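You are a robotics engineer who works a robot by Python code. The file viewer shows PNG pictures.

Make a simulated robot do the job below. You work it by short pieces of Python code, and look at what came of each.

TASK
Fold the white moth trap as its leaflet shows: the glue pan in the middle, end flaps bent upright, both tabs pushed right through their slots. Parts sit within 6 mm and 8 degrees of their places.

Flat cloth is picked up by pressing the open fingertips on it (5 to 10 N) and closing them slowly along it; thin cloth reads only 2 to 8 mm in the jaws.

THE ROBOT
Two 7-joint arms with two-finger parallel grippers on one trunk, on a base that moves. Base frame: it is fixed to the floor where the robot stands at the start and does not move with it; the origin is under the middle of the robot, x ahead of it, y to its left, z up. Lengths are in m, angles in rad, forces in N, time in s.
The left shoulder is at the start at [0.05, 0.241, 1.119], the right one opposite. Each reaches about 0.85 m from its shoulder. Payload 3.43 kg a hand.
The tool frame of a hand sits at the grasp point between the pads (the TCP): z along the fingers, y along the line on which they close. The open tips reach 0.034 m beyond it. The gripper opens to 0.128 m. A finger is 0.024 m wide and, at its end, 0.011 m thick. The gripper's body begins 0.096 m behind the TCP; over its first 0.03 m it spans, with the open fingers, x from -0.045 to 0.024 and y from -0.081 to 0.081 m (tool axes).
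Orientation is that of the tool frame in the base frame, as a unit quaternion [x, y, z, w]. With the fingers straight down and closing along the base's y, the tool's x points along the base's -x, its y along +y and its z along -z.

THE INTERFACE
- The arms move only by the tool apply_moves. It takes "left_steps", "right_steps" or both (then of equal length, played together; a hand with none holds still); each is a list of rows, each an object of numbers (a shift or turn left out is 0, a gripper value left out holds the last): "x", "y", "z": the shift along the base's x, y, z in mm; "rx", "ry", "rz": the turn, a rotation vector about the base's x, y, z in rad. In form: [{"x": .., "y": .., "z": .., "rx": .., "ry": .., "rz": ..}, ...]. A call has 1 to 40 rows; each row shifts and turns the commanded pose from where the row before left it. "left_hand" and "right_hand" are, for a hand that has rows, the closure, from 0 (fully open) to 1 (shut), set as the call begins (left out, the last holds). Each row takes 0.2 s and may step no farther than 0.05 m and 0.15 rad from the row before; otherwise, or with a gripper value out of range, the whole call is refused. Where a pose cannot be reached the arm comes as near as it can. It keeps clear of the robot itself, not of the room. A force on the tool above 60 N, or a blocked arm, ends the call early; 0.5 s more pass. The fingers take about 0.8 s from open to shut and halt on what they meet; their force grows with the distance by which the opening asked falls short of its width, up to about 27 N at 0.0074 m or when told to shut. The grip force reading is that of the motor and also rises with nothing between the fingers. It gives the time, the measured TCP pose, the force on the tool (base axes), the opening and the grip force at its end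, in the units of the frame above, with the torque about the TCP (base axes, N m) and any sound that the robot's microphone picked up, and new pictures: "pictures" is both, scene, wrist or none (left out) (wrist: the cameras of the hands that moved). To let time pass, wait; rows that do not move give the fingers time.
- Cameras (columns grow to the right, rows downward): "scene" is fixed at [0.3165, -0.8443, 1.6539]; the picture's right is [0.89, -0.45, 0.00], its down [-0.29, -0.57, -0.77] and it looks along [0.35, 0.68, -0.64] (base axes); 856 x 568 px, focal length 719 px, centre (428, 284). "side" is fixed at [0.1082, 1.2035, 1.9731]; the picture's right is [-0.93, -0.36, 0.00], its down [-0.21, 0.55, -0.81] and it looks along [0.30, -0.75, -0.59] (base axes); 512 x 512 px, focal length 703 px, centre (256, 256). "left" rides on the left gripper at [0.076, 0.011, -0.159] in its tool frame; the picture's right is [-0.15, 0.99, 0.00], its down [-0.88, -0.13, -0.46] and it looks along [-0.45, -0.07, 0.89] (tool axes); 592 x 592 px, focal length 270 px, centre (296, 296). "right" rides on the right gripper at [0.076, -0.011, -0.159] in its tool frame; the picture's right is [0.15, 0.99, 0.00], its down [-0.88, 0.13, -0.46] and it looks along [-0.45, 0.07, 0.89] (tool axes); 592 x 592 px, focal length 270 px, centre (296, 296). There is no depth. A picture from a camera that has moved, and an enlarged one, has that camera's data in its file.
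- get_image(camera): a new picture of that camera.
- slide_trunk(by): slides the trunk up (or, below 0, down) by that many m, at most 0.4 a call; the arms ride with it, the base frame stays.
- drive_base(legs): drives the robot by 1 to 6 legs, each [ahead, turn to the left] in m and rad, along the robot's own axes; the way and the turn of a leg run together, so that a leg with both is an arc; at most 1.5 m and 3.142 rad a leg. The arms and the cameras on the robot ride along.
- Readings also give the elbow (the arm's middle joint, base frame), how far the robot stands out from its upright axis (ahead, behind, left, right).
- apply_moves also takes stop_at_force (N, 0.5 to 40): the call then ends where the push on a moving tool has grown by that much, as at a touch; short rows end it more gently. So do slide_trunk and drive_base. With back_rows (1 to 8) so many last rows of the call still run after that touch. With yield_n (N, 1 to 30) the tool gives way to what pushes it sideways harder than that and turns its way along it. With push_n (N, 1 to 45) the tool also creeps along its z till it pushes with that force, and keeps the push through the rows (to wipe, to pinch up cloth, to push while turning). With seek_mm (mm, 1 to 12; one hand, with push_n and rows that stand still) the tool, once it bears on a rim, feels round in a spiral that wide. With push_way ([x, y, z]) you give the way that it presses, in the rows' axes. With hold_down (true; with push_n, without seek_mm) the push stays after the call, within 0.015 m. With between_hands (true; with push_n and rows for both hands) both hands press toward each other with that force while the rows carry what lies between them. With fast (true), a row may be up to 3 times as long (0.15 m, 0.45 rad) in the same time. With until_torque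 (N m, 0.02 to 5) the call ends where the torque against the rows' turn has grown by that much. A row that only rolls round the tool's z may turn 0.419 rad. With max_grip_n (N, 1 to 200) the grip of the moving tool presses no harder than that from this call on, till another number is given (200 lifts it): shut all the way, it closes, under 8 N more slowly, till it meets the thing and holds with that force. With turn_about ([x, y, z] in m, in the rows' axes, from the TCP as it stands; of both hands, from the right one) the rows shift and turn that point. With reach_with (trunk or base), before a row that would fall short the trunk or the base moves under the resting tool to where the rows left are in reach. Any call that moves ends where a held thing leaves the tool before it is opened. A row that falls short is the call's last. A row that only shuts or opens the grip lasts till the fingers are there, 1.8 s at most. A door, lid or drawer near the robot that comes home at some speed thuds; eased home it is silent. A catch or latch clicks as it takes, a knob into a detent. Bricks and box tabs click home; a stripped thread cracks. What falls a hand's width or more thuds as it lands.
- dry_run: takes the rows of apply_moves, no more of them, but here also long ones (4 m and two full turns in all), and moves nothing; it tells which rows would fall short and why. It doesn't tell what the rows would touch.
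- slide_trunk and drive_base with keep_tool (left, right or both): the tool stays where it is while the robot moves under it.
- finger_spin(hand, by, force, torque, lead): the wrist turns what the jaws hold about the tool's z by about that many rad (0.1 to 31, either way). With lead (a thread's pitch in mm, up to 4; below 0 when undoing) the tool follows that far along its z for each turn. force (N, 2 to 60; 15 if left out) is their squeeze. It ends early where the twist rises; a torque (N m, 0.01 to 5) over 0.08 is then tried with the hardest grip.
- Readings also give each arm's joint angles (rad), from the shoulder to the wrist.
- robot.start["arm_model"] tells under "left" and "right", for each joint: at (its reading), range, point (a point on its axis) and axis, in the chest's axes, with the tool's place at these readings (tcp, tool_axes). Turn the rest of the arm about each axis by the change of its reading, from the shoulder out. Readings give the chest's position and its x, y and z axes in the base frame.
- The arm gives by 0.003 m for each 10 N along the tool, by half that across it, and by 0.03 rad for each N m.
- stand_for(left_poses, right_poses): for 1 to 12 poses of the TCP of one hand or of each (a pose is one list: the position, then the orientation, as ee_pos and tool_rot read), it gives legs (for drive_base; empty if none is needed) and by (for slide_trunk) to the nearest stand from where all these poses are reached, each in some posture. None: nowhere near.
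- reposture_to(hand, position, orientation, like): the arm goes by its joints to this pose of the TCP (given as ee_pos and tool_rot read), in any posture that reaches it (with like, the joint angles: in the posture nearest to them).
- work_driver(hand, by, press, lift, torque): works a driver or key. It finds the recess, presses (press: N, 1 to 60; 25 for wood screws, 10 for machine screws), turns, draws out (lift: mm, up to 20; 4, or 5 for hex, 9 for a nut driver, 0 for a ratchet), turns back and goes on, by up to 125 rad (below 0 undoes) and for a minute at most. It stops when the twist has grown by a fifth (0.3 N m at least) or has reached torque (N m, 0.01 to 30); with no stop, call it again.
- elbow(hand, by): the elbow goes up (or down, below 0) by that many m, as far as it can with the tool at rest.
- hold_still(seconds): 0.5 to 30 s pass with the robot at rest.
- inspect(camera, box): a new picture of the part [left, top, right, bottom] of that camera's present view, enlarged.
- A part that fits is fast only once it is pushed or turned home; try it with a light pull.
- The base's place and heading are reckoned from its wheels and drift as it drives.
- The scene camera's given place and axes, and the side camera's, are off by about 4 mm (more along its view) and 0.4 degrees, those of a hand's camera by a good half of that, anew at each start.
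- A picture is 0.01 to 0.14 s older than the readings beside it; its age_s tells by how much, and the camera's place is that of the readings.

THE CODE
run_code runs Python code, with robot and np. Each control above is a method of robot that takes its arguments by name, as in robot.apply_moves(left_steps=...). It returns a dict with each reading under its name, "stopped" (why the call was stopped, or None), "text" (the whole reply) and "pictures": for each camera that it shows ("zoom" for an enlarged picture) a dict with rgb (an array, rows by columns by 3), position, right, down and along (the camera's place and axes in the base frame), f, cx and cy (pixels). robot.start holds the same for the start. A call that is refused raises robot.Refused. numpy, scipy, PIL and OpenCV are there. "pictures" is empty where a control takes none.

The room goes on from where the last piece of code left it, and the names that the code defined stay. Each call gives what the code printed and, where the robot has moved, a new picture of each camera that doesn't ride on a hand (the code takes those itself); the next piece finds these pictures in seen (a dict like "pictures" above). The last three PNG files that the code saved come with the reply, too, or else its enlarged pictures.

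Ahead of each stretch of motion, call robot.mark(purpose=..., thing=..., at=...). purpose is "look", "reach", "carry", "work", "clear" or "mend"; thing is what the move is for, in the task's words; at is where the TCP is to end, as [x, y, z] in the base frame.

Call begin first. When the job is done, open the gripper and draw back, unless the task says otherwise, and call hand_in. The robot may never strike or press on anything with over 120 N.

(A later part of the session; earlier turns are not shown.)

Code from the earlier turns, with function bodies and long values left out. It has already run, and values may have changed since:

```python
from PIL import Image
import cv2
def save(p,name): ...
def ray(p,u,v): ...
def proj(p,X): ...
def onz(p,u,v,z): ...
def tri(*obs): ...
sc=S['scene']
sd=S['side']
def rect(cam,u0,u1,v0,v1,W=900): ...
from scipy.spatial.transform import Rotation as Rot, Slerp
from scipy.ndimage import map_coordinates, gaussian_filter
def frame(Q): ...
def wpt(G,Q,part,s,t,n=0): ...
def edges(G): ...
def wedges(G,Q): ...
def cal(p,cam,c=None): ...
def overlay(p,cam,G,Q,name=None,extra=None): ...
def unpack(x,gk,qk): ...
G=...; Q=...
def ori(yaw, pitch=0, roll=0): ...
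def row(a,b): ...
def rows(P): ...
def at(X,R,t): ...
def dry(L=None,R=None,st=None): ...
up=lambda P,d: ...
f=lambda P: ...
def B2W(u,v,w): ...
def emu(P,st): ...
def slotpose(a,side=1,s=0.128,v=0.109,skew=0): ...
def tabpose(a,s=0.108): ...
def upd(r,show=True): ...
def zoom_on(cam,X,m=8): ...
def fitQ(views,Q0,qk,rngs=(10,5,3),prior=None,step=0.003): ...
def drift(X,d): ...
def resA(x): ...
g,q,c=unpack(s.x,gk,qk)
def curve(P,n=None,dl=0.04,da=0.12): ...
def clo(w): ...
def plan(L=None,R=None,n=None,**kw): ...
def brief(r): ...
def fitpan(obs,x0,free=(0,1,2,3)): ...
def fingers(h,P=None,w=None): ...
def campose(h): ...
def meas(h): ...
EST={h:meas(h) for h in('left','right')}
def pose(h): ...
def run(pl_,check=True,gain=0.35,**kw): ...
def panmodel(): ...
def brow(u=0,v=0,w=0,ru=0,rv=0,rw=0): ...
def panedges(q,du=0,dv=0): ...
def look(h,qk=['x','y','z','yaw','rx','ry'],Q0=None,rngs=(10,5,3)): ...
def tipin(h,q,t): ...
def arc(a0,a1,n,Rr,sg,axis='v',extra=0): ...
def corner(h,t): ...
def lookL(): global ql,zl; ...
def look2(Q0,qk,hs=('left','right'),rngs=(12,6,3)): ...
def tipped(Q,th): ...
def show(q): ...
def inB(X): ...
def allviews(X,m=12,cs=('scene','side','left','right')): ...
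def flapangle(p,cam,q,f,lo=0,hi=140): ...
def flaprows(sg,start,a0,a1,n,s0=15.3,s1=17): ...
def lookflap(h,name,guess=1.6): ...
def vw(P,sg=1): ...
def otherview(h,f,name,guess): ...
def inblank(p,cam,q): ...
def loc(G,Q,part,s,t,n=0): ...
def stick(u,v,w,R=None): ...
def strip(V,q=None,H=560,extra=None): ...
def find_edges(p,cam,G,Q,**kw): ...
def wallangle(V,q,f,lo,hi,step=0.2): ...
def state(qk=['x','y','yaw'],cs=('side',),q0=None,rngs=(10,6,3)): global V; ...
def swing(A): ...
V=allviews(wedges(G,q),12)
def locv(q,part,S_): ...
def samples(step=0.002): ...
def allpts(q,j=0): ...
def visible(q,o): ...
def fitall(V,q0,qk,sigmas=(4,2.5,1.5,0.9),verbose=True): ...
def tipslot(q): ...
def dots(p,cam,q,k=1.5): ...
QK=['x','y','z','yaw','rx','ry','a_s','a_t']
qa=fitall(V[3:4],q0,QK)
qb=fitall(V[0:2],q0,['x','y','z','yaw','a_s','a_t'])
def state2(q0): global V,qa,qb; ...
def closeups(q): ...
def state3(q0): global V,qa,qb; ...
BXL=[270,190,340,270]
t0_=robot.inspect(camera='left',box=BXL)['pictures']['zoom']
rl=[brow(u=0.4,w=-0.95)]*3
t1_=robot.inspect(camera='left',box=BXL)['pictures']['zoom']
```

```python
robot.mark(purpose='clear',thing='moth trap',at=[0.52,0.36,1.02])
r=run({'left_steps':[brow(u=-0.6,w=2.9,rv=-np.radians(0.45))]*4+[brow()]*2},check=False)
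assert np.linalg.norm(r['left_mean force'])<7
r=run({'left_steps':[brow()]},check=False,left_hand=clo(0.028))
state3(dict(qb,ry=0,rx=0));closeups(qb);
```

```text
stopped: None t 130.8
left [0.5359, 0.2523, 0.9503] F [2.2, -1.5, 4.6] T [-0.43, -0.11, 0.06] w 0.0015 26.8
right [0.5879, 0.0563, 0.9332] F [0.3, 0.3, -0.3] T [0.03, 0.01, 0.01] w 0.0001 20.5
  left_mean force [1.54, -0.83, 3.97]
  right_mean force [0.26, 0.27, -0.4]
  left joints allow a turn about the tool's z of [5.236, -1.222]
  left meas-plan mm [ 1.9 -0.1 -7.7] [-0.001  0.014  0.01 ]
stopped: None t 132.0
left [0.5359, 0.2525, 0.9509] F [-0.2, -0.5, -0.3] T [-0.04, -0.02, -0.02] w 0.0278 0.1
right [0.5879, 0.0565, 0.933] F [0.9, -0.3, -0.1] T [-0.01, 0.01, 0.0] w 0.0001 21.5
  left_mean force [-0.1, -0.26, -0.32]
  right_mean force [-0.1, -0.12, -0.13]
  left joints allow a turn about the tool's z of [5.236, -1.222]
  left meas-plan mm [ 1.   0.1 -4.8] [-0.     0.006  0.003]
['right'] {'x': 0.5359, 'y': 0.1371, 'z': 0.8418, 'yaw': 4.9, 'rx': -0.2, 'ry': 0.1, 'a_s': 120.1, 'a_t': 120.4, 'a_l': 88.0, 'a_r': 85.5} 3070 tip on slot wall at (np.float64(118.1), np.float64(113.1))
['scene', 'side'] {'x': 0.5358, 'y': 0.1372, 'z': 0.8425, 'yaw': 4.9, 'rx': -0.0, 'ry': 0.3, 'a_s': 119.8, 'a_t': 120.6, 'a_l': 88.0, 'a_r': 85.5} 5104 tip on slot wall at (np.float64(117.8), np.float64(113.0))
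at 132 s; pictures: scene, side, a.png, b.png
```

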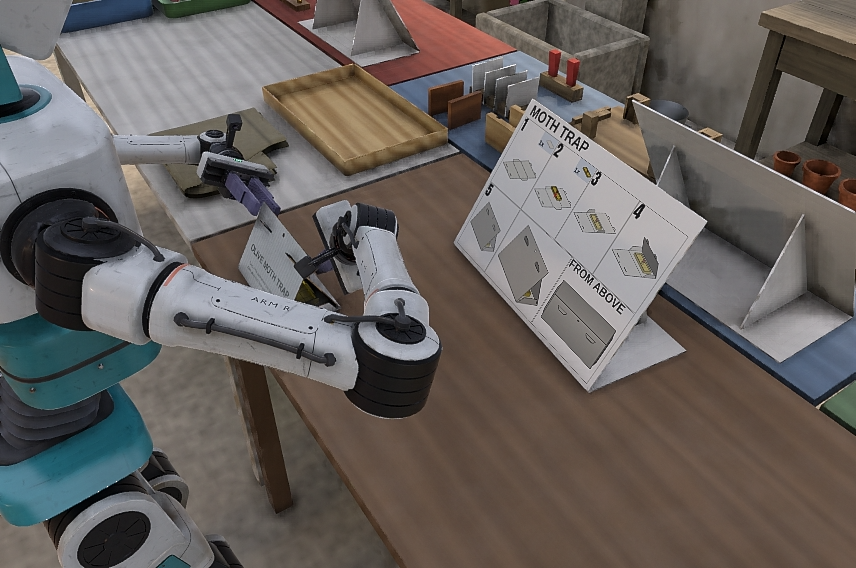

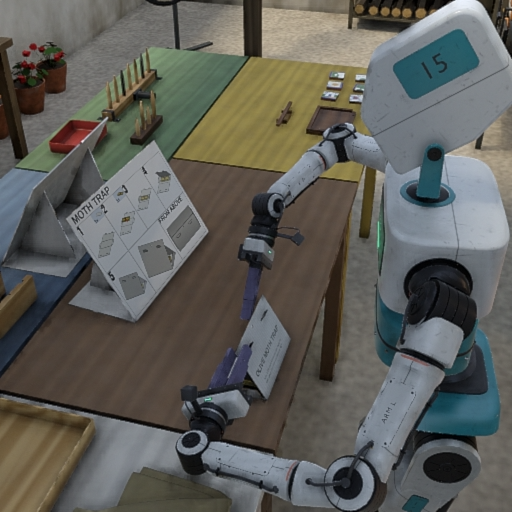

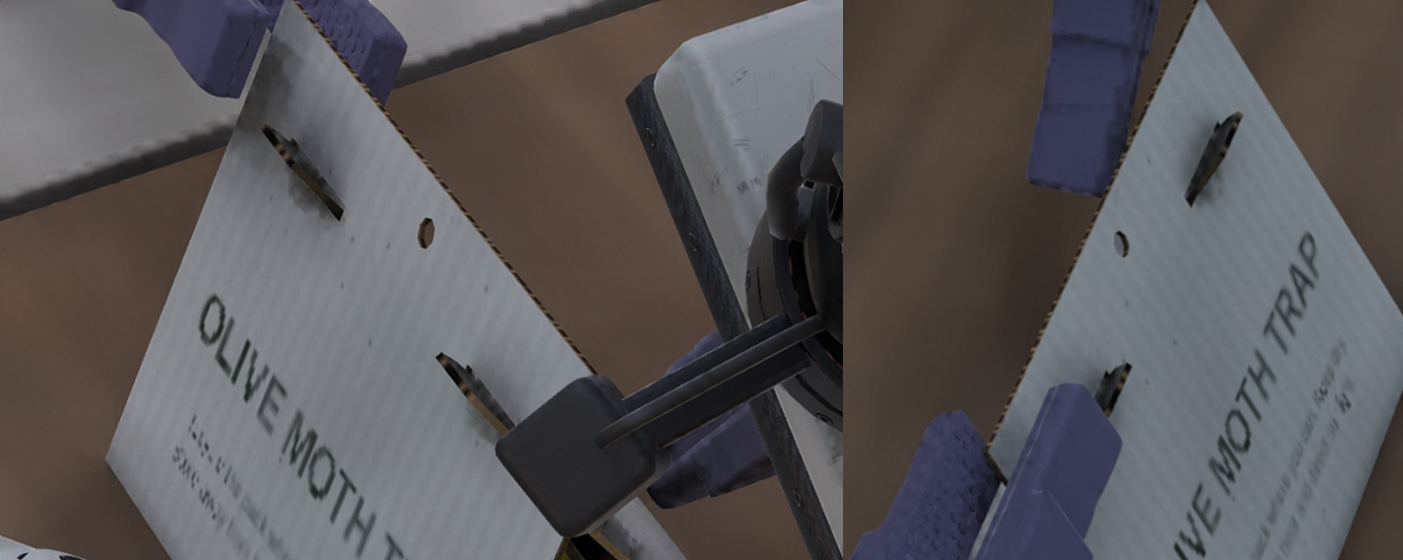

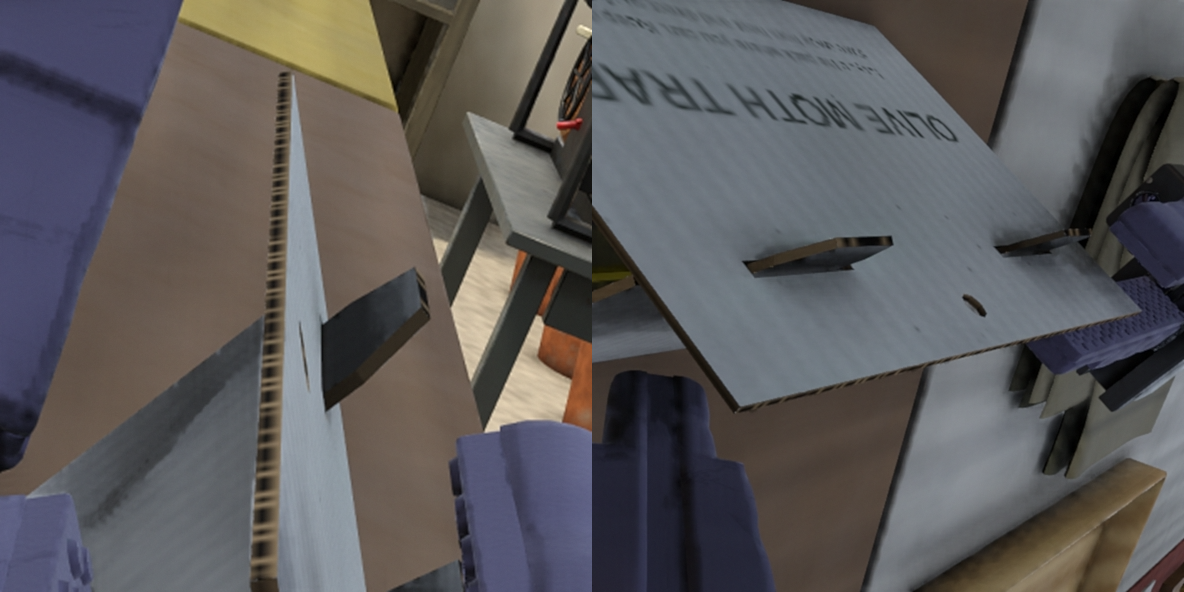

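```python
EST['left']=meas('left');EST['right']=meas('right')
robot.mark(purpose='clear',thing='moth trap',at=(pose('left')[0]+[-0.01,0.13,0.05]).tolist())
w1=np.array([1,2,3,3,2,1])/12
r=run({'left_steps':[brow(0,60*k,15*k) for k in w1],'right_steps':[brow(10*k,-80*k,25*k) for k in w1]})
r=run({'left_steps':[brow(0,70*k,35*k) for k in w1],'right_steps':[brow(15*k,-70*k,25*k) for k in w1]},left_hand=0,right_hand=0)
QF=dict(qb,a_l=np.radians(88.5),a_r=np.radians(85.5),ry=0,rx=0)
V=allviews(wedges(G,QF),12)
qa=fitall(V[3:4],QF,QK+['a_r']);qL=fitall(V[2:3],QF,QK+['a_l']);qb=fitall(V[0:2],QF,QK+['a_l','a_r'])
Image.fromarray(strip(V[:2])).save('a.png');Image.fromarray(strip(V[2:],None,592)).save('b.png')
def panover(cam,q,sg):
    z=zoom_on(cam,[wpt(G,q,'b',a_,sg*b_,c_) for a_ in(-.056,.056) for b_ in(0.03,.104) for c_ in(0,.04)],3);im=np.clip(z['rgb'].astype(float)*1.7,0,255).astype('u1')
    for e in panedges(q):
        a_,b_=proj(cal(z,cam),e)-0.5;cv2.line(im,tuple((a_*16).astype(int)),tuple((b_*16).astype(int)),(255,0,0),1,cv2.LINE_AA,4)
    print(cam,flapangle(z,cam,q,'l' if sg>0 else 'r',70,105));return cv2.resize(im,(592,592))
Image.fromarray(np.hstack([panover('side',qb,1),panover('right',qa,-1)])).save('c.png')
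```

```text
stopped: None t 134.3
left [0.5297, 0.3124, 0.9637] F [-0.2, -0.2, 0.3] T [0.02, -0.01, 0.0] w 0.0278 0.1
right [0.6043, -0.0239, 0.9604] F [0.3, -0.1, 0.1] T [0.02, 0.0, -0.02] w 0.0001 21.5
  left joints allow a turn about the tool's z of [5.236, -1.222]
  right joints allow a turn about the tool's z of [5.934, -0.524]
  left meas-plan mm [-0.4  0.5 -1.6] [0.018 0.01  0.002]
  right meas-plan mm [ 0.5 -1.1  2.1] [0. 0. 0.]
stopped: None t 136.0
left [0.5227, 0.3809, 0.9995] F [-0.7, 0.2, 0.7] T [-0.02, -0.04, 0.03] w 0.1279 0.0
right [0.6235, -0.0927, 0.9829] F [0.3, 0.1, -0.4] T [0.01, 0.0, 0.01] w 0.1277 0.0
  left joints allow a turn about the tool's z of [5.236, -1.222]
  right joints allow a turn about the tool's z of [5.76, -0.349]
  left meas-plan mm [-2.2 -0.9 -1. ] [0.013 0.007 0.001]
  right meas-plan mm [-1.5 -1.4 -0. ] [-0.    -0.006 -0.002]
['right'] {'x': 0.5358, 'y': 0.1377, 'z': 0.8425, 'yaw': 4.9, 'rx': -0.0, 'ry': -0.0, 'a_s': 120.1, 'a_t': 120.4, 'a_l': 88.5, 'a_r': 85.6} 3223 tip on slot wall at (np.float64(118.1), np.float64(113.1))
['left'] {'x': 0.5354, 'y': 0.1358, 'z': 0.8401, 'yaw': 5.0, 'rx': -0.1, 'ry': -0.1, 'a_s': 120.3, 'a_t': 120.1, 'a_l': 88.4, 'a_r': 85.5} 3777 tip on slot wall at (np.float64(118.5), np.float64(113.3))
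['scene', 'side'] {'x': 0.5357, 'y': 0.1372, 'z': 0.8426, 'yaw': 4.9, 'rx': -0.0, 'ry': 0.1, 'a_s': 120.1, 'a_t': 120.4, 'a_l': 89.1, 'a_r': 85.8} 6798 tip on slot wall at (np.float64(118.1), np.float64(113.1))
side [(85.25, 3.66), (89.25, 3.64), (104.0, 1.66)]
right [(81.25, 4.07), (86.0, 3.08), (98.0, 1.77)]
at 136 s; pictures: scene, side, a.png, b.png, c.png
```

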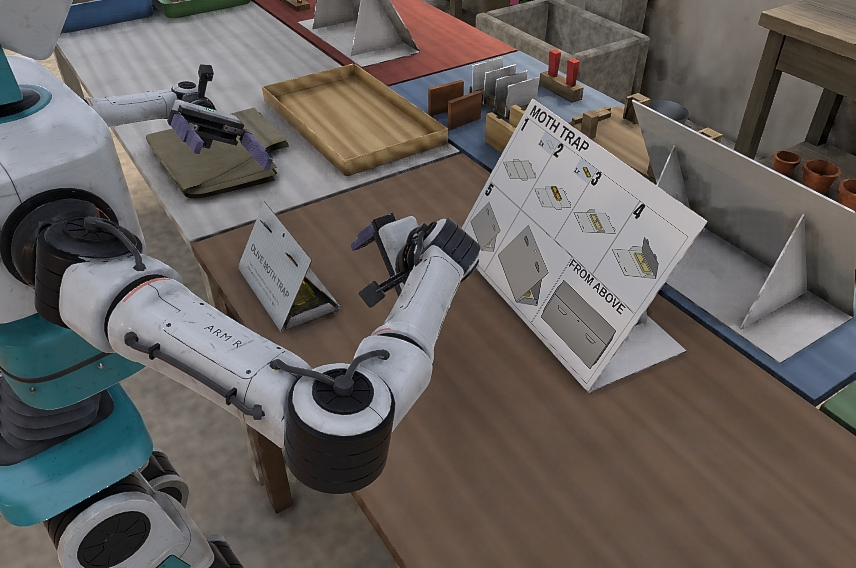

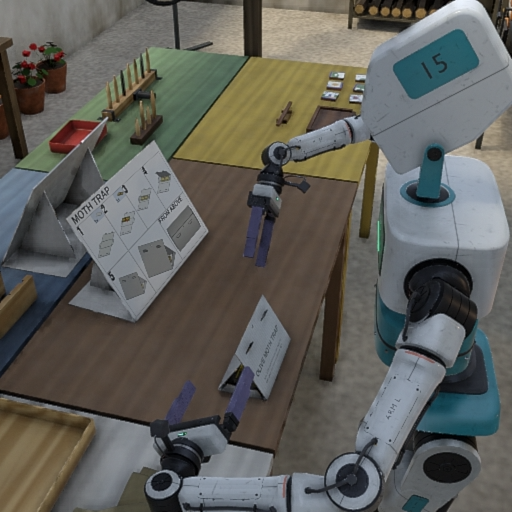

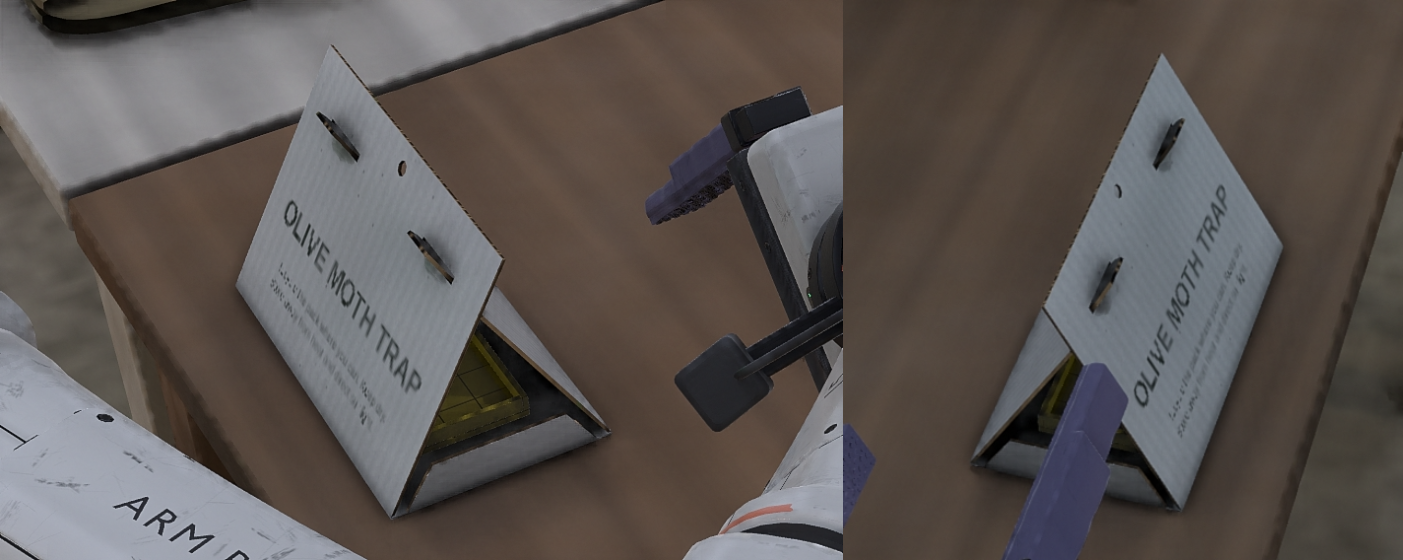

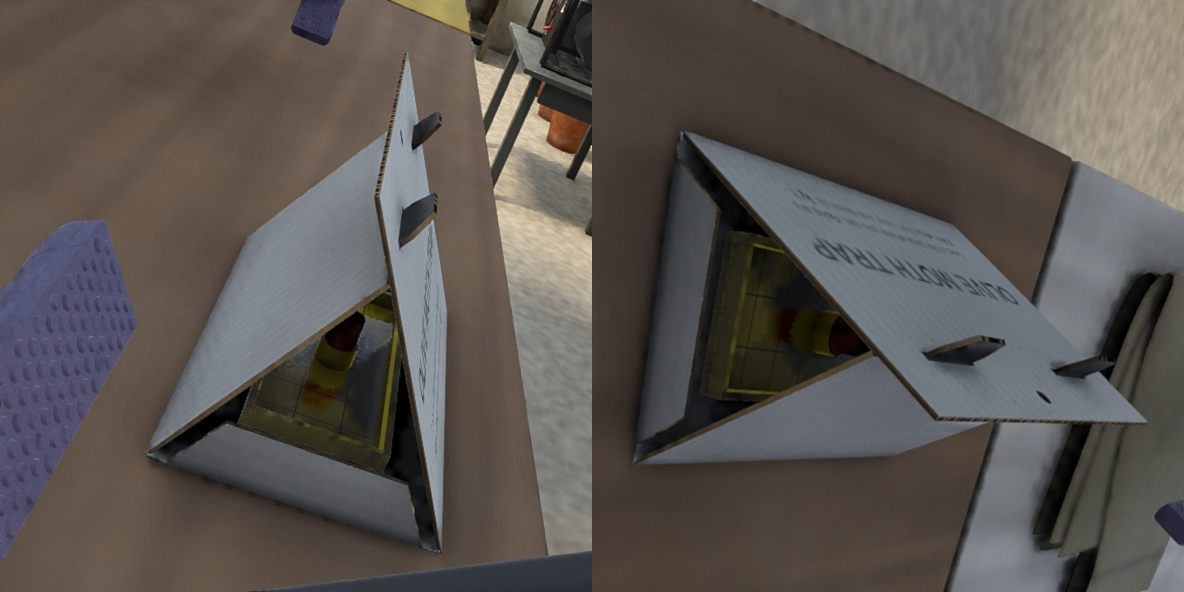

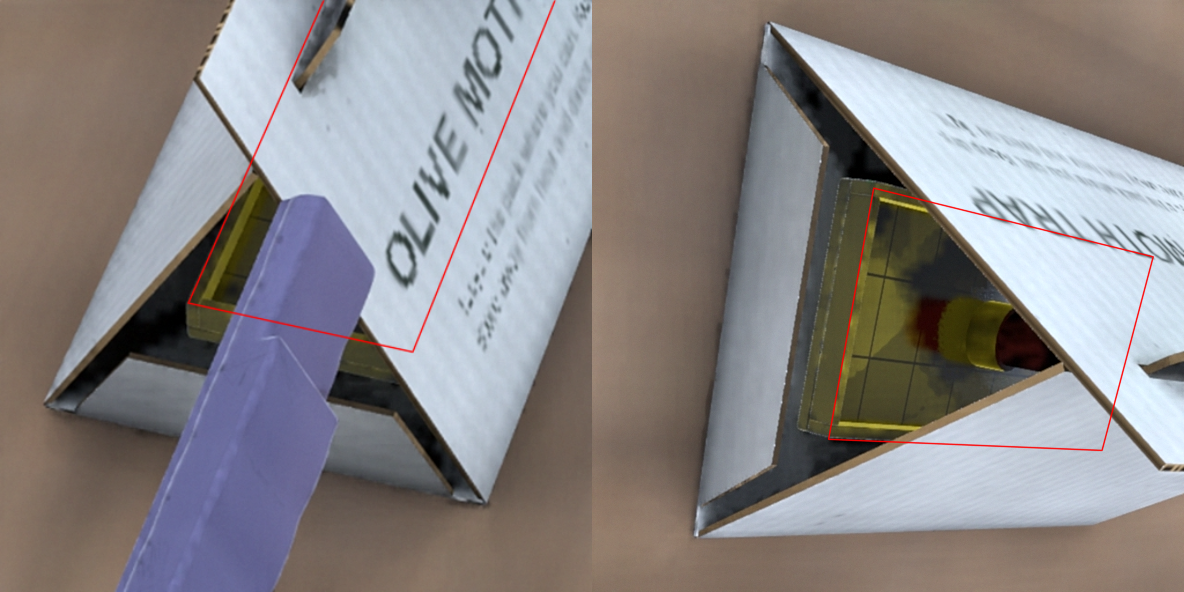

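```python
im=rect('scene',0.62,0.98,0.64,0.92,2160);H=im.shape[0]
Image.fromarray(np.hstack([cv2.resize(im[:,:260],None,fx=2,fy=0.7,interpolation=cv2.INTER_CUBIC),cv2.resize(im[:,-260:],None,fx=2,fy=0.7,interpolation=cv2.INTER_CUBIC)])).save('a.png')
g=im.astype(float).mean(2)
def outer(y0,y1):
    pr=gaussian_filter(g[y0:y1].mean(0),1);bgl=pr[20:50].mean();bgr=pr[-70:-45].mean()
    def cross(p,bg):
        th=(bg+40)/2;i=np.argmax(p<th);return i-1+(p[i-1]-th)/(p[i-1]-p[i])
    return cross(pr[45:],bgl)+45,len(pr)-1-45-cross(pr[::-1][45:],bgr)
for f in(0.08,0.11,0.3,0.5,0.7,0.89,0.91):
    a,b=outer(int(f*H)-6,int(f*H)+6);print(f,round(a,1),round(b,1),round(b-a,1))
Image.fromarray(rect('scene',0.45,0.62,0.78,0.98,1000)).save('b.png')
```

```text
Traceback (most recent call last):
  File "code73", line 2, in <module>
    im=rect('scene',0.62,0.98,0.64,0.92,2160);H=im.shape[0]
  File "code2", line 27, in rect
    c=np.array([pt(u0,v0),pt(u1,v0),pt(u1,v1),pt(u0,v1)])
                ~~^^^^^^^
  File "code2", line 26, in pt
    def pt(u,v): return P0+(P1-P0)*u+(P3-P0)*v+(P2-P3-P1+P0)*u*v
                            ~~^~~
ValueError: setting an array element with a sequence. The requested array has an inhomogeneous shape after 2 dimensions. The detected shape was (3, 2) + inhomogeneous part.
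at 136 s; pictures: none, as the robot has not moved
```

```python
P0,P1,P2,P3=[tri((cal(sc,'scene'),*a_),(cal(sd,'side'),*b_))[0] for a_,b_ in[((533,98),(68,217)),((707,221),(155,141)),((590,391),(209,231)),((454,242),(136,321))]]
def rect(cam,u0,u1,v0,v1,W=900):
    pt=lambda u,v:P0+(P1-P0)*u+(P3-P0)*v+(P2-P3-P1+P0)*u*v
    c=np.array([pt(u0,v0),pt(u1,v0),pt(u1,v1),pt(u0,v1)]);z=zoom_on(cam,c,2)
    H=int(W*np.linalg.norm(c[3]-c[0])/np.linalg.norm(c[1]-c[0]))
    M=cv2.getPerspectiveTransform(proj(cal(z,cam),c).astype('f4'),np.array([[0,0],[W,0],[W,H],[0,H]],'f4'))
    return cv2.warpPerspective(z['rgb'],M,(W,H),flags=cv2.INTER_CUBIC)
im=rect('scene',0.62,0.98,0.64,0.94,2160);H=im.shape[0]
Image.fromarray(np.hstack([cv2.resize(im[:,:260],None,fx=2,fy=0.7,interpolation=cv2.INTER_CUBIC),cv2.resize(im[:,-260:],None,fx=2,fy=0.7,interpolation=cv2.INTER_CUBIC)])).save('a.png')
g=im.astype(float).mean(2)
def outer(y0,y1):
    pr=gaussian_filter(g[y0:y1].mean(0),1)
    def cross(p):
        th=(p[:15].mean()+40)/2;i=np.argmax(p<th);return i-1+(p[i-1]-th)/(p[i-1]-p[i])
    return cross(pr[70:])+70,len(pr)-1-70-cross(pr[::-1][70:])
for f in(0.08,0.1,0.3,0.5,0.65,0.84,0.86):
    a,b=outer(int(f*H)-6,int(f*H)+6);print(f,round(a,1),round(b,1),round(b-a,1))
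```

```text
0.08 2122.6 2096.3 -26.4
0.1 114.0 1993.9 1879.9
0.3 74.7 2029.2 1954.5
0.5 74.2 2028.0 1953.8
0.65 74.0 2027.0 1953.0
0.84 107.4 1987.4 1880.0
0.86 111.1 1988.9 1877.8
at 136 s; pictures: a.png
```

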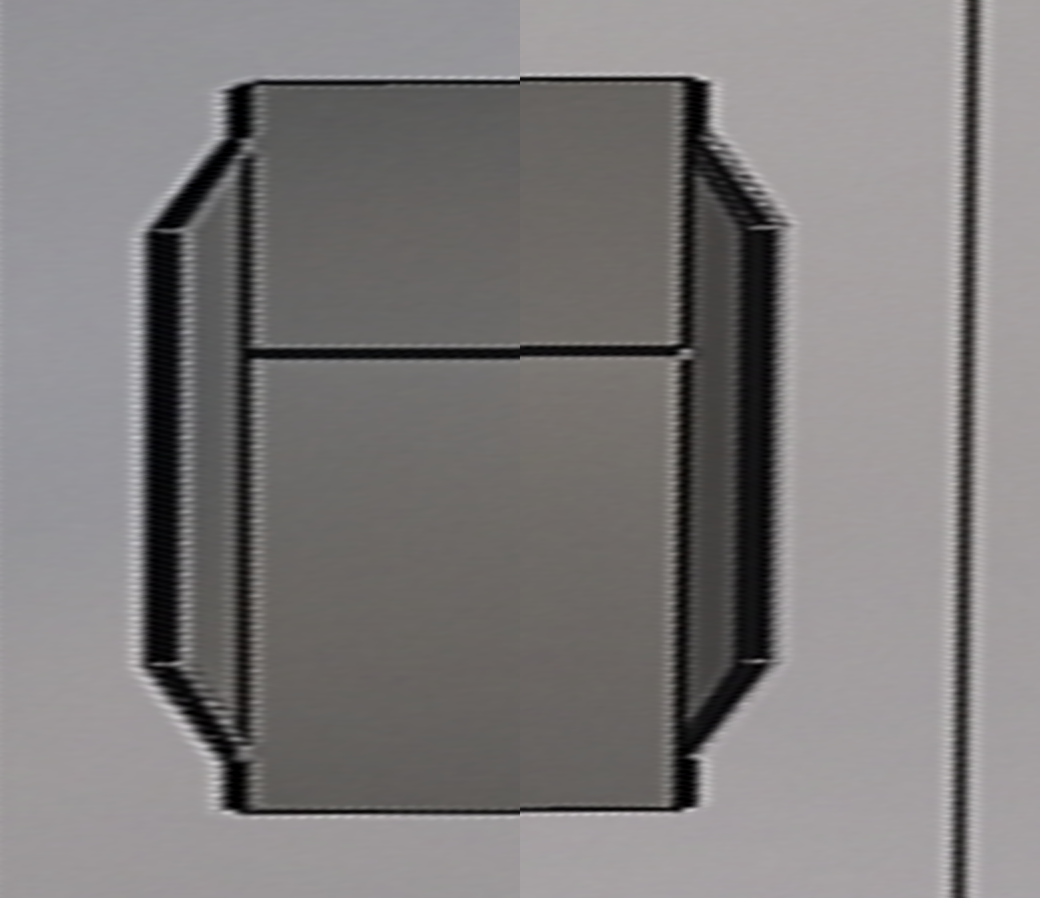

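```python
Q.update(qb);Q.update(rx=0,ry=0,a_l=np.radians(88.6),y=0.137);YB=np.degrees(Q['yaw']);C=B2W(0,0,0)
def hookR(t):
    t=np.radians(t);z=np.array([0,-np.cos(t),-np.sin(t)]);x=np.array([0,-np.sin(t),np.cos(t)])
    return Rot.from_matrix(frame(Q)[0]@np.array([x,np.cross(z,x),z]).T)
RH=hookR(42);ax=RH.apply([0,0,1])
Hk=at(B2W(0,0.0996,0.026),RH,[-0.012,0,0.022]);Hp=(Hk[0]-ax*0.03,RH)
EST['left']=meas('left')
robot.mark(purpose='mend',thing='left end flap',at=Hk[0].tolist())
dry(L=[Hp,Hk])
r=run(plan(L=[(Hp[0]-ax*0.03,Slerp([0,1],Rot.concatenate([pose('left')[1],RH]))(0.85)),Hp],n=11),left_hand=1)
V=allviews(wedges(G,Q),12);qL=fitall(V[2:3],Q,QK+['a_l']);qb=fitall([V[0],V[3]],Q,['x','y','yaw'])
print(tipin('left',qL,[-0.012,0,0.034]),tipin('left',qb,[-0.012,0,0.034]),inB(Hp[0]+RH.apply([-0.012,0,0.034])))
Image.fromarray(np.hstack([dots(*V[2],qL,1),cv2.resize(V[1][0]['rgb'],(592,592))])).save('a.png')
```

```text
every row is in reach
stopped: None t 138.6
left [0.5249, 0.2674, 0.9104] F [0.8, 0.7, 0.8] T [-0.03, 0.01, 0.02] w 0.0 20.8
right [0.6236, -0.0924, 0.9824] F [0.2, 0.1, 0.2] T [0.01, -0.01, 0.01] w 0.1277 0.1
  left joints allow a turn about the tool's z of [4.887, -1.047]
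  left meas-plan mm [ 0.6  0.6 -0.6] [-0.002  0.004 -0.006]
['left'] {'x': 0.5375, 'y': 0.1379, 'z': 0.842, 'yaw': 5.0, 'rx': -0.3, 'ry': 0.1, 'a_s': 120.0, 'a_t': 120.5, 'a_l': 87.3, 'a_r': 85.8} 3513 tip on slot wall at (np.float64(117.9), np.float64(113.0))
['scene', 'right'] {'x': 0.5358, 'y': 0.1372, 'z': 0.8426, 'yaw': 4.9, 'rx': 0.0, 'ry': 0.0, 'a_s': 120.1, 'a_t': 120.4, 'a_l': 88.6, 'a_r': 85.8} 7156 tip on slot wall at (np.float64(118.1), np.float64(113.1))
[ -1.3429 112.5773  38.5958] [  0.2651 113.2479  37.4714] [  0.     112.9766  38.0444]
at 139 s; pictures: scene, side, a.png
```

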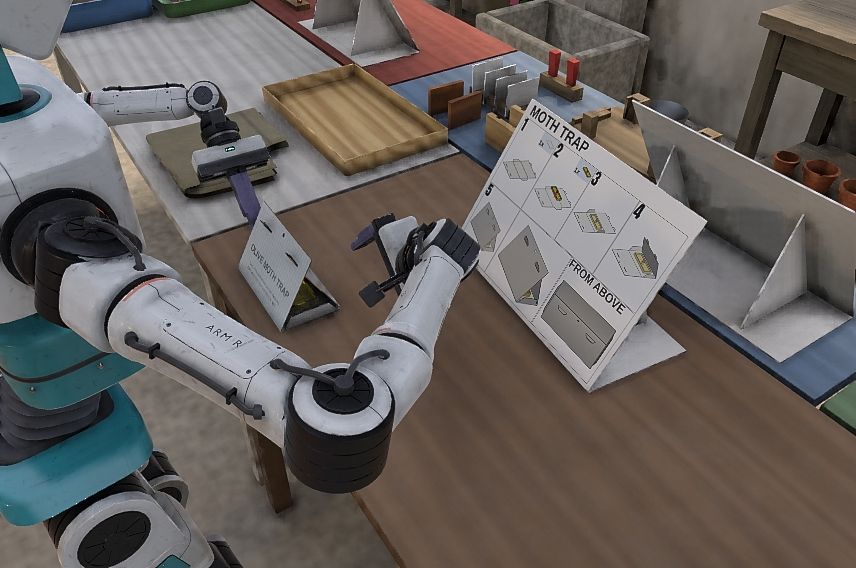

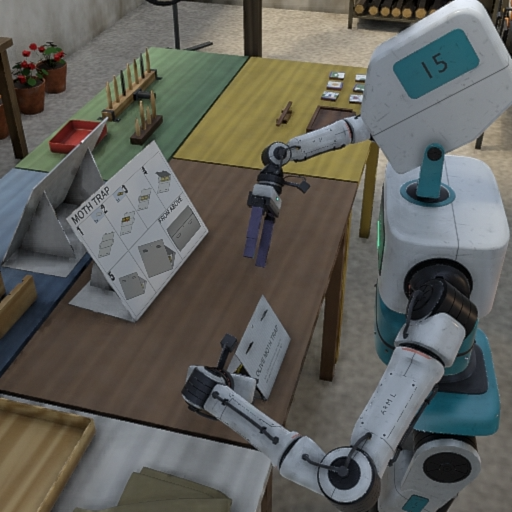

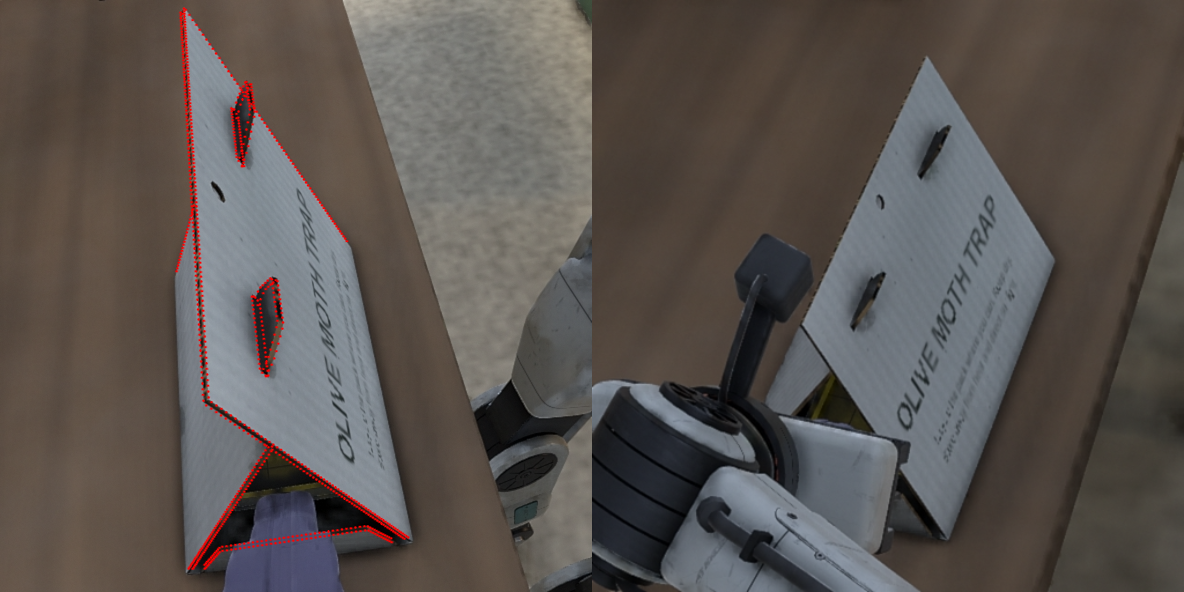

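```python
RH=hookR(35);Hk=at(B2W(0.0005,0.093,0.0235),RH,[-0.012,0,0.034])
r=run(plan(L=[Hk],n=5))
def flapstate(name,guess):
    global qL
    z=zoom_on('left',wedges(G,Q),12);qL=fitall([(z,'left')],dict(Q,a_l=np.radians(guess)),QK+['a_l'])
    c=zoom_on('left',[wpt(G,qL,'b',a_,b_,c_) for a_ in(-.058,.058) for b_ in(.09,.11) for c_ in(0,.03)],3)
    print('flap',flapangle(c,'left',qL,'l',60,100),tipin('left',qL,[-0.012,0,0.034]))
    Image.fromarray(np.hstack([c['rgb'],dots(c,'left',qL,1)])).save(name)
flapstate('a.png',88)
r=run({'left_steps':[brow(w=-1)]*6},check=False,stop_at_force=1.5)
flapstate('b.png',88)
```

```text
stopped: None t 140.0
left [0.5303, 0.2514, 0.8946] F [-0.1, -0.1, -0.7] T [-0.03, -0.03, -0.01] w 0.0 21.4
right [0.6235, -0.0924, 0.9825] F [-0.2, -0.2, 0.2] T [0.0, 0.05, 0.01] w 0.1277 0.0
  left joints allow a turn about the tool's z of [4.712, -1.222]
  left meas-plan mm [3.6 0.9 0. ] [-0.006 -0.001 -0.   ]
['left'] {'x': 0.537, 'y': 0.1379, 'z': 0.8415, 'yaw': 4.9, 'rx': -0.2, 'ry': 0.1, 'a_s': 120.1, 'a_t': 120.5, 'a_l': 86.5, 'a_r': 85.8} 3503 tip on slot wall at (np.float64(117.9), np.float64(113.0))
flap [(87.5, 2.95), (83.0, 2.73), (67.0, 1.5)] [ 2.896  92.5976 25.0675]
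stopped: stopped in row 6 (left hand): the force on the tool changed by as much as was asked; the commanded pose now lies on the row's line, as far along as the tool got t 142.0
left [0.5279, 0.2501, 0.8893] F [-0.3, 1.0, -0.5] T [-0.02, -0.01, -0.02] w 0.0 21.2
right [0.6235, -0.0924, 0.9824] F [0.2, -0.2, 0.1] T [0.01, -0.02, 0.0] w 0.1277 0.1
  left joints allow a turn about the tool's z of [4.712, -1.222]
  stopped in row 6 (left hand) the force on the tool changed by as much as was asked; the commanded pose now lies on the row's line, as far along as the tool got
  left meas-plan mm [ 0.2 -0.7 -0.2] [-0.001  0.001 -0.003]
['left'] {'x': 0.536, 'y': 0.1374, 'z': 0.8415, 'yaw': 4.8, 'rx': -0.1, 'ry': 0.1, 'a_s': 120.0, 'a_t': 120.5, 'a_l': 85.6, 'a_r': 85.8} 3463 tip on slot wall at (np.float64(117.9), np.float64(113.0))
flap [(86.0, 3.58), (81.0, 2.57), (73.75, 1.94)] [ 1.351  91.9927 18.7025]
at 142 s; pictures: scene, side, a.png, b.png
```

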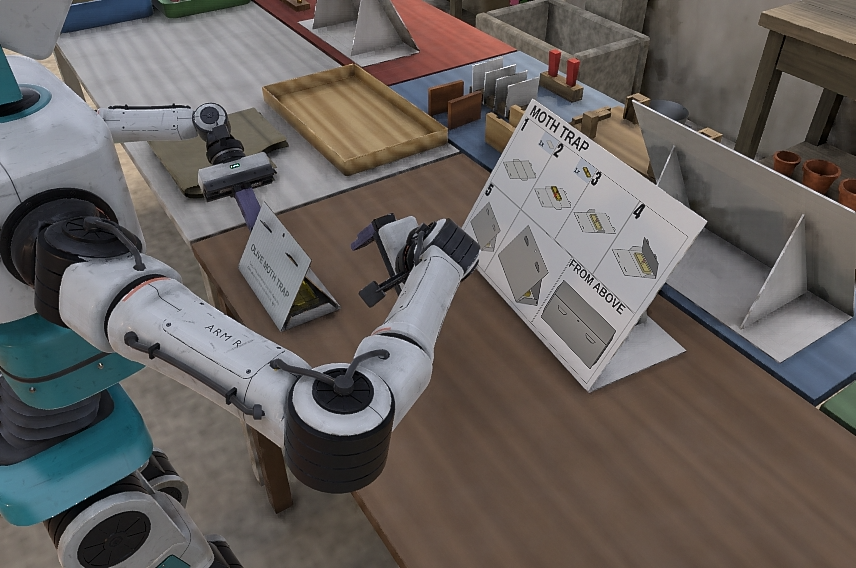

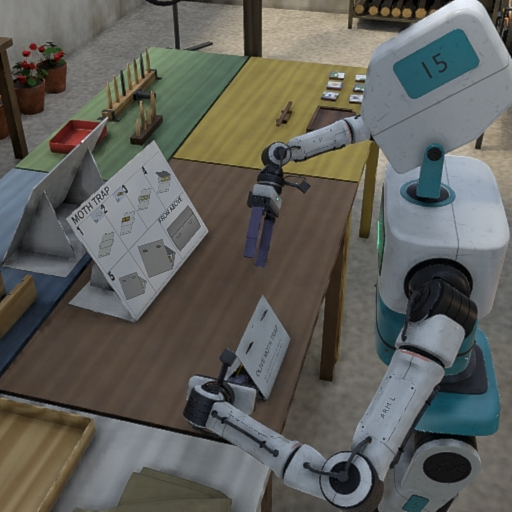

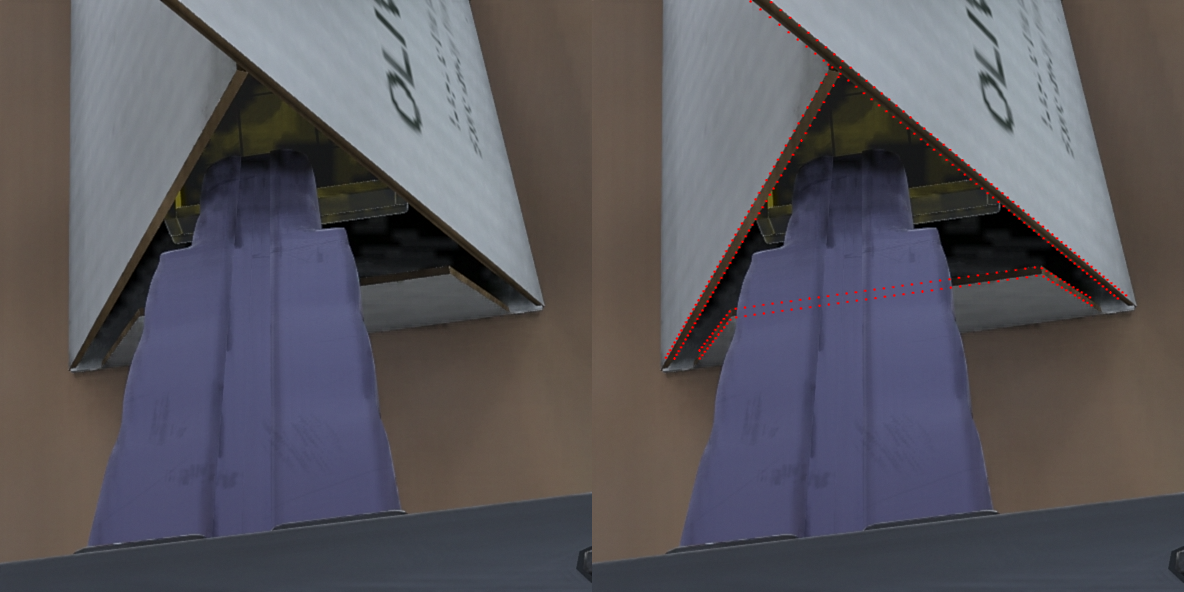

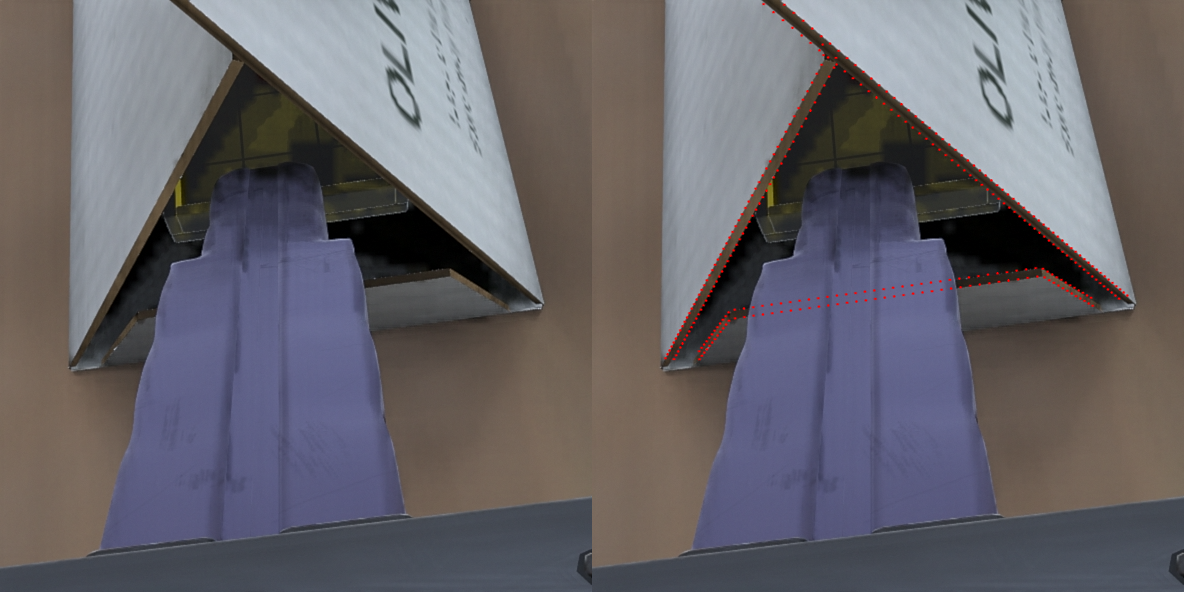

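```python
r=run({'left_steps':[brow(v=0.5,w=-0.15)]*3+[brow()]},check=False)
flapstate('a.png',82)
r=run({'left_steps':[brow(w=1.5),brow(v=1,w=2.5)]},check=False)
flapstate('b.png',84)
```

```text
stopped: None t 143.0
left [0.5294, 0.2525, 0.8881] F [0.5, -1.1, -0.6] T [-0.06, 0.0, 0.0] w 0.0 21.2
right [0.6236, -0.0924, 0.9824] F [0.6, 0.1, 0.0] T [0.0, 0.0, 0.01] w 0.1277 0.0
  left joints allow a turn about the tool's z of [4.712, -1.222]
  left meas-plan mm [0.8 1.  0. ] [-0.001  0.001 -0.002]
['left'] {'x': 0.5363, 'y': 0.1382, 'z': 0.8422, 'yaw': 4.8, 'rx': -0.1, 'ry': 0.2, 'a_s': 119.9, 'a_t': 120.5, 'a_l': 81.5, 'a_r': 85.8} 3409 tip on slot wall at (np.float64(117.8), np.float64(113.0))
flap [(82.0, 3.79), (77.0, 2.57), (65.5, 1.7)] [ 1.9623 93.7442 17.6267]
stopped: None t 143.6
left [0.5292, 0.2532, 0.8915] F [0.6, 0.3, 0.3] T [0.0, -0.01, 0.01] w 0.0 21.2
right [0.6236, -0.0924, 0.9825] F [0.4, -0.9, 0.5] T [0.01, 0.01, -0.04] w 0.1277 0.0
  left joints allow a turn about the tool's z of [4.712, -1.222]
  left meas-plan mm [ 0.6 -0.2 -0.6] [-0.     0.001 -0.001]
['left'] {'x': 0.5365, 'y': 0.1375, 'z': 0.8418, 'yaw': 4.9, 'rx': -0.2, 'ry': 0.3, 'a_s': 119.9, 'a_t': 120.5, 'a_l': 81.8, 'a_r': 85.8} 3368 tip on slot wall at (np.float64(117.8), np.float64(113.0))
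flap [(82.0, 3.77), (77.0, 2.48), (65.5, 1.61)] [ 1.8768 94.5029 21.556 ]
at 144 s; pictures: scene, side, a.png, b.png
```

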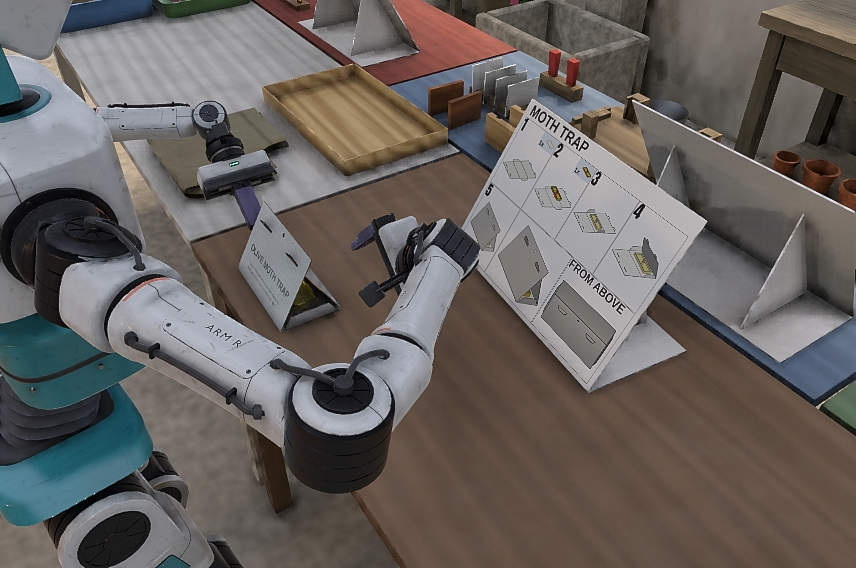

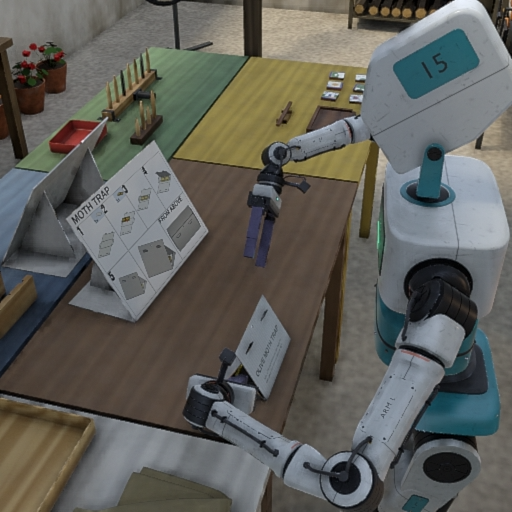

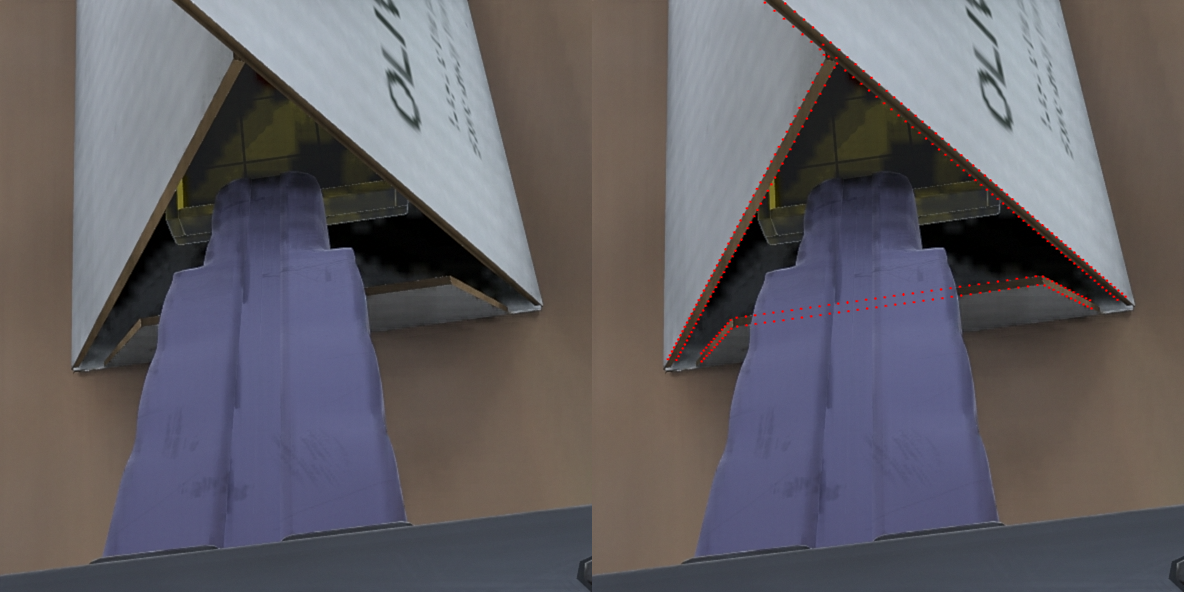

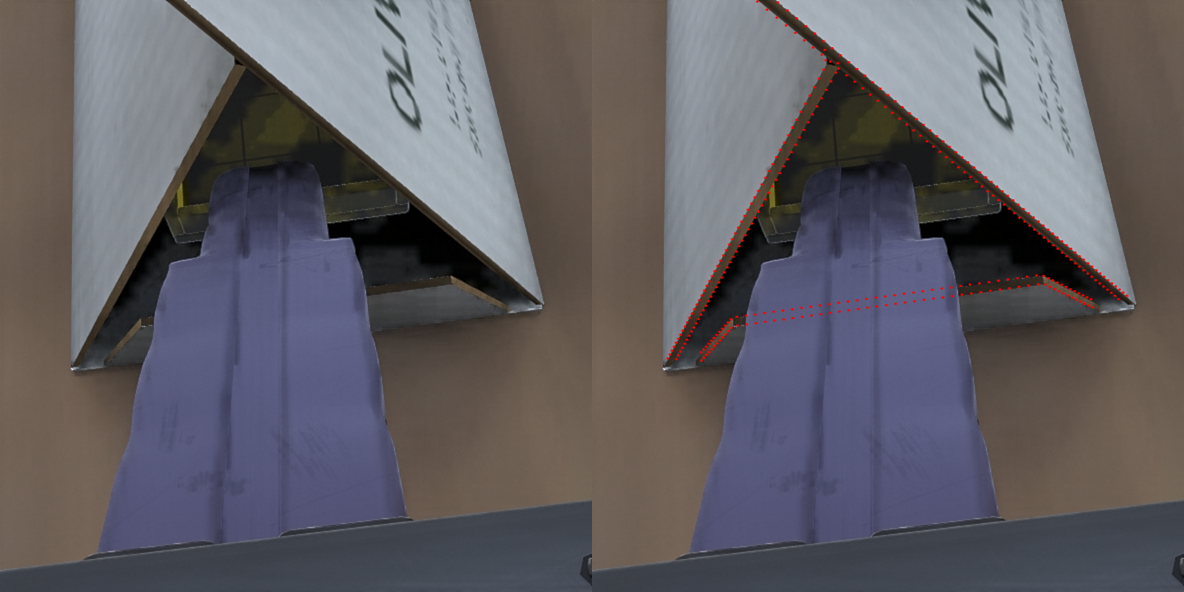

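```python
robot.mark(purpose='clear',thing='moth trap',at=(pose('left')[0]+[-0.012,0.145,0.11]).tolist())
w2=np.array([1,2,3,2])/8
r=run({'left_steps':[brow(0,45*k,30*k) for k in w2]})
r=run({'left_steps':[brow(0,100*k,80*k) for k in w1]},left_hand=0)
Q['a_l']=np.radians(83);V=allviews(wedges(G,Q),12)
qa=fitall(V[3:4],Q,QK+['a_r']);qL=fitall(V[2:3],Q,QK+['a_l']);qb=fitall(V[0:2],Q,QK+['a_l','a_r'])
Image.fromarray(strip(V[:2])).save('a.png')
Image.fromarray(np.hstack([panover('left',qL,1),panover('right',qa,-1)])).save('c.png')
```

```text
stopped: None t 144.9
left [0.523, 0.2987, 0.9221] F [-0.9, 0.1, 0.5] T [0.02, 0.01, -0.01] w 0.0 22.1
right [0.6235, -0.0925, 0.9824] F [0.0, 0.0, 0.0] T [0.01, 0.01, 0.04] w 0.1277 0.0
  left joints allow a turn about the tool's z of [4.712, -1.396]
  left meas-plan mm [-1.5 -0.4  0.9] [0.001 0.001 0.002]
stopped: None t 146.5
left [0.5155, 0.3982, 1.0031] F [-0.7, 0.5, 0.0] T [0.01, 0.02, 0.0] w 0.1279 0.1
right [0.6235, -0.0924, 0.9824] F [0.0, 0.1, -0.3] T [0.0, -0.02, -0.02] w 0.1277 0.0
  left joints allow a turn about the tool's z of [4.712, -1.396]
  left meas-plan mm [-0.2  0.8  0.7] [-0.    -0.002 -0.007]
['right'] {'x': 0.5356, 'y': 0.1392, 'z': 0.8418, 'yaw': 4.9, 'rx': 0.1, 'ry': -0.1, 'a_s': 120.2, 'a_t': 120.3, 'a_l': 83.0, 'a_r': 84.3} 3372 tip on slot wall at (np.float64(118.2), np.float64(113.2))
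['left'] {'x': 0.5372, 'y': 0.1343, 'z': 0.8401, 'yaw': 4.9, 'rx': -0.5, 'ry': 0.3, 'a_s': 120.0, 'a_t': 120.5, 'a_l': 79.8, 'a_r': 85.8} 3800 tip on slot wall at (np.float64(117.8), np.float64(113.0))
['scene', 'side'] {'x': 0.5358, 'y': 0.1372, 'z': 0.8426, 'yaw': 4.8, 'rx': -0.0, 'ry': 0.1, 'a_s': 120.1, 'a_t': 120.4, 'a_l': 83.0, 'a_r': 85.5} 7017 tip on slot wall at (np.float64(118.1), np.float64(113.1))
left [(80.0, 3.58), (75.5, 3.23), (97.0, 1.28)]
right [(80.0, 4.03), (84.5, 3.09), (96.5, 1.77)]
at 147 s; pictures: scene, side, a.png, c.png
```

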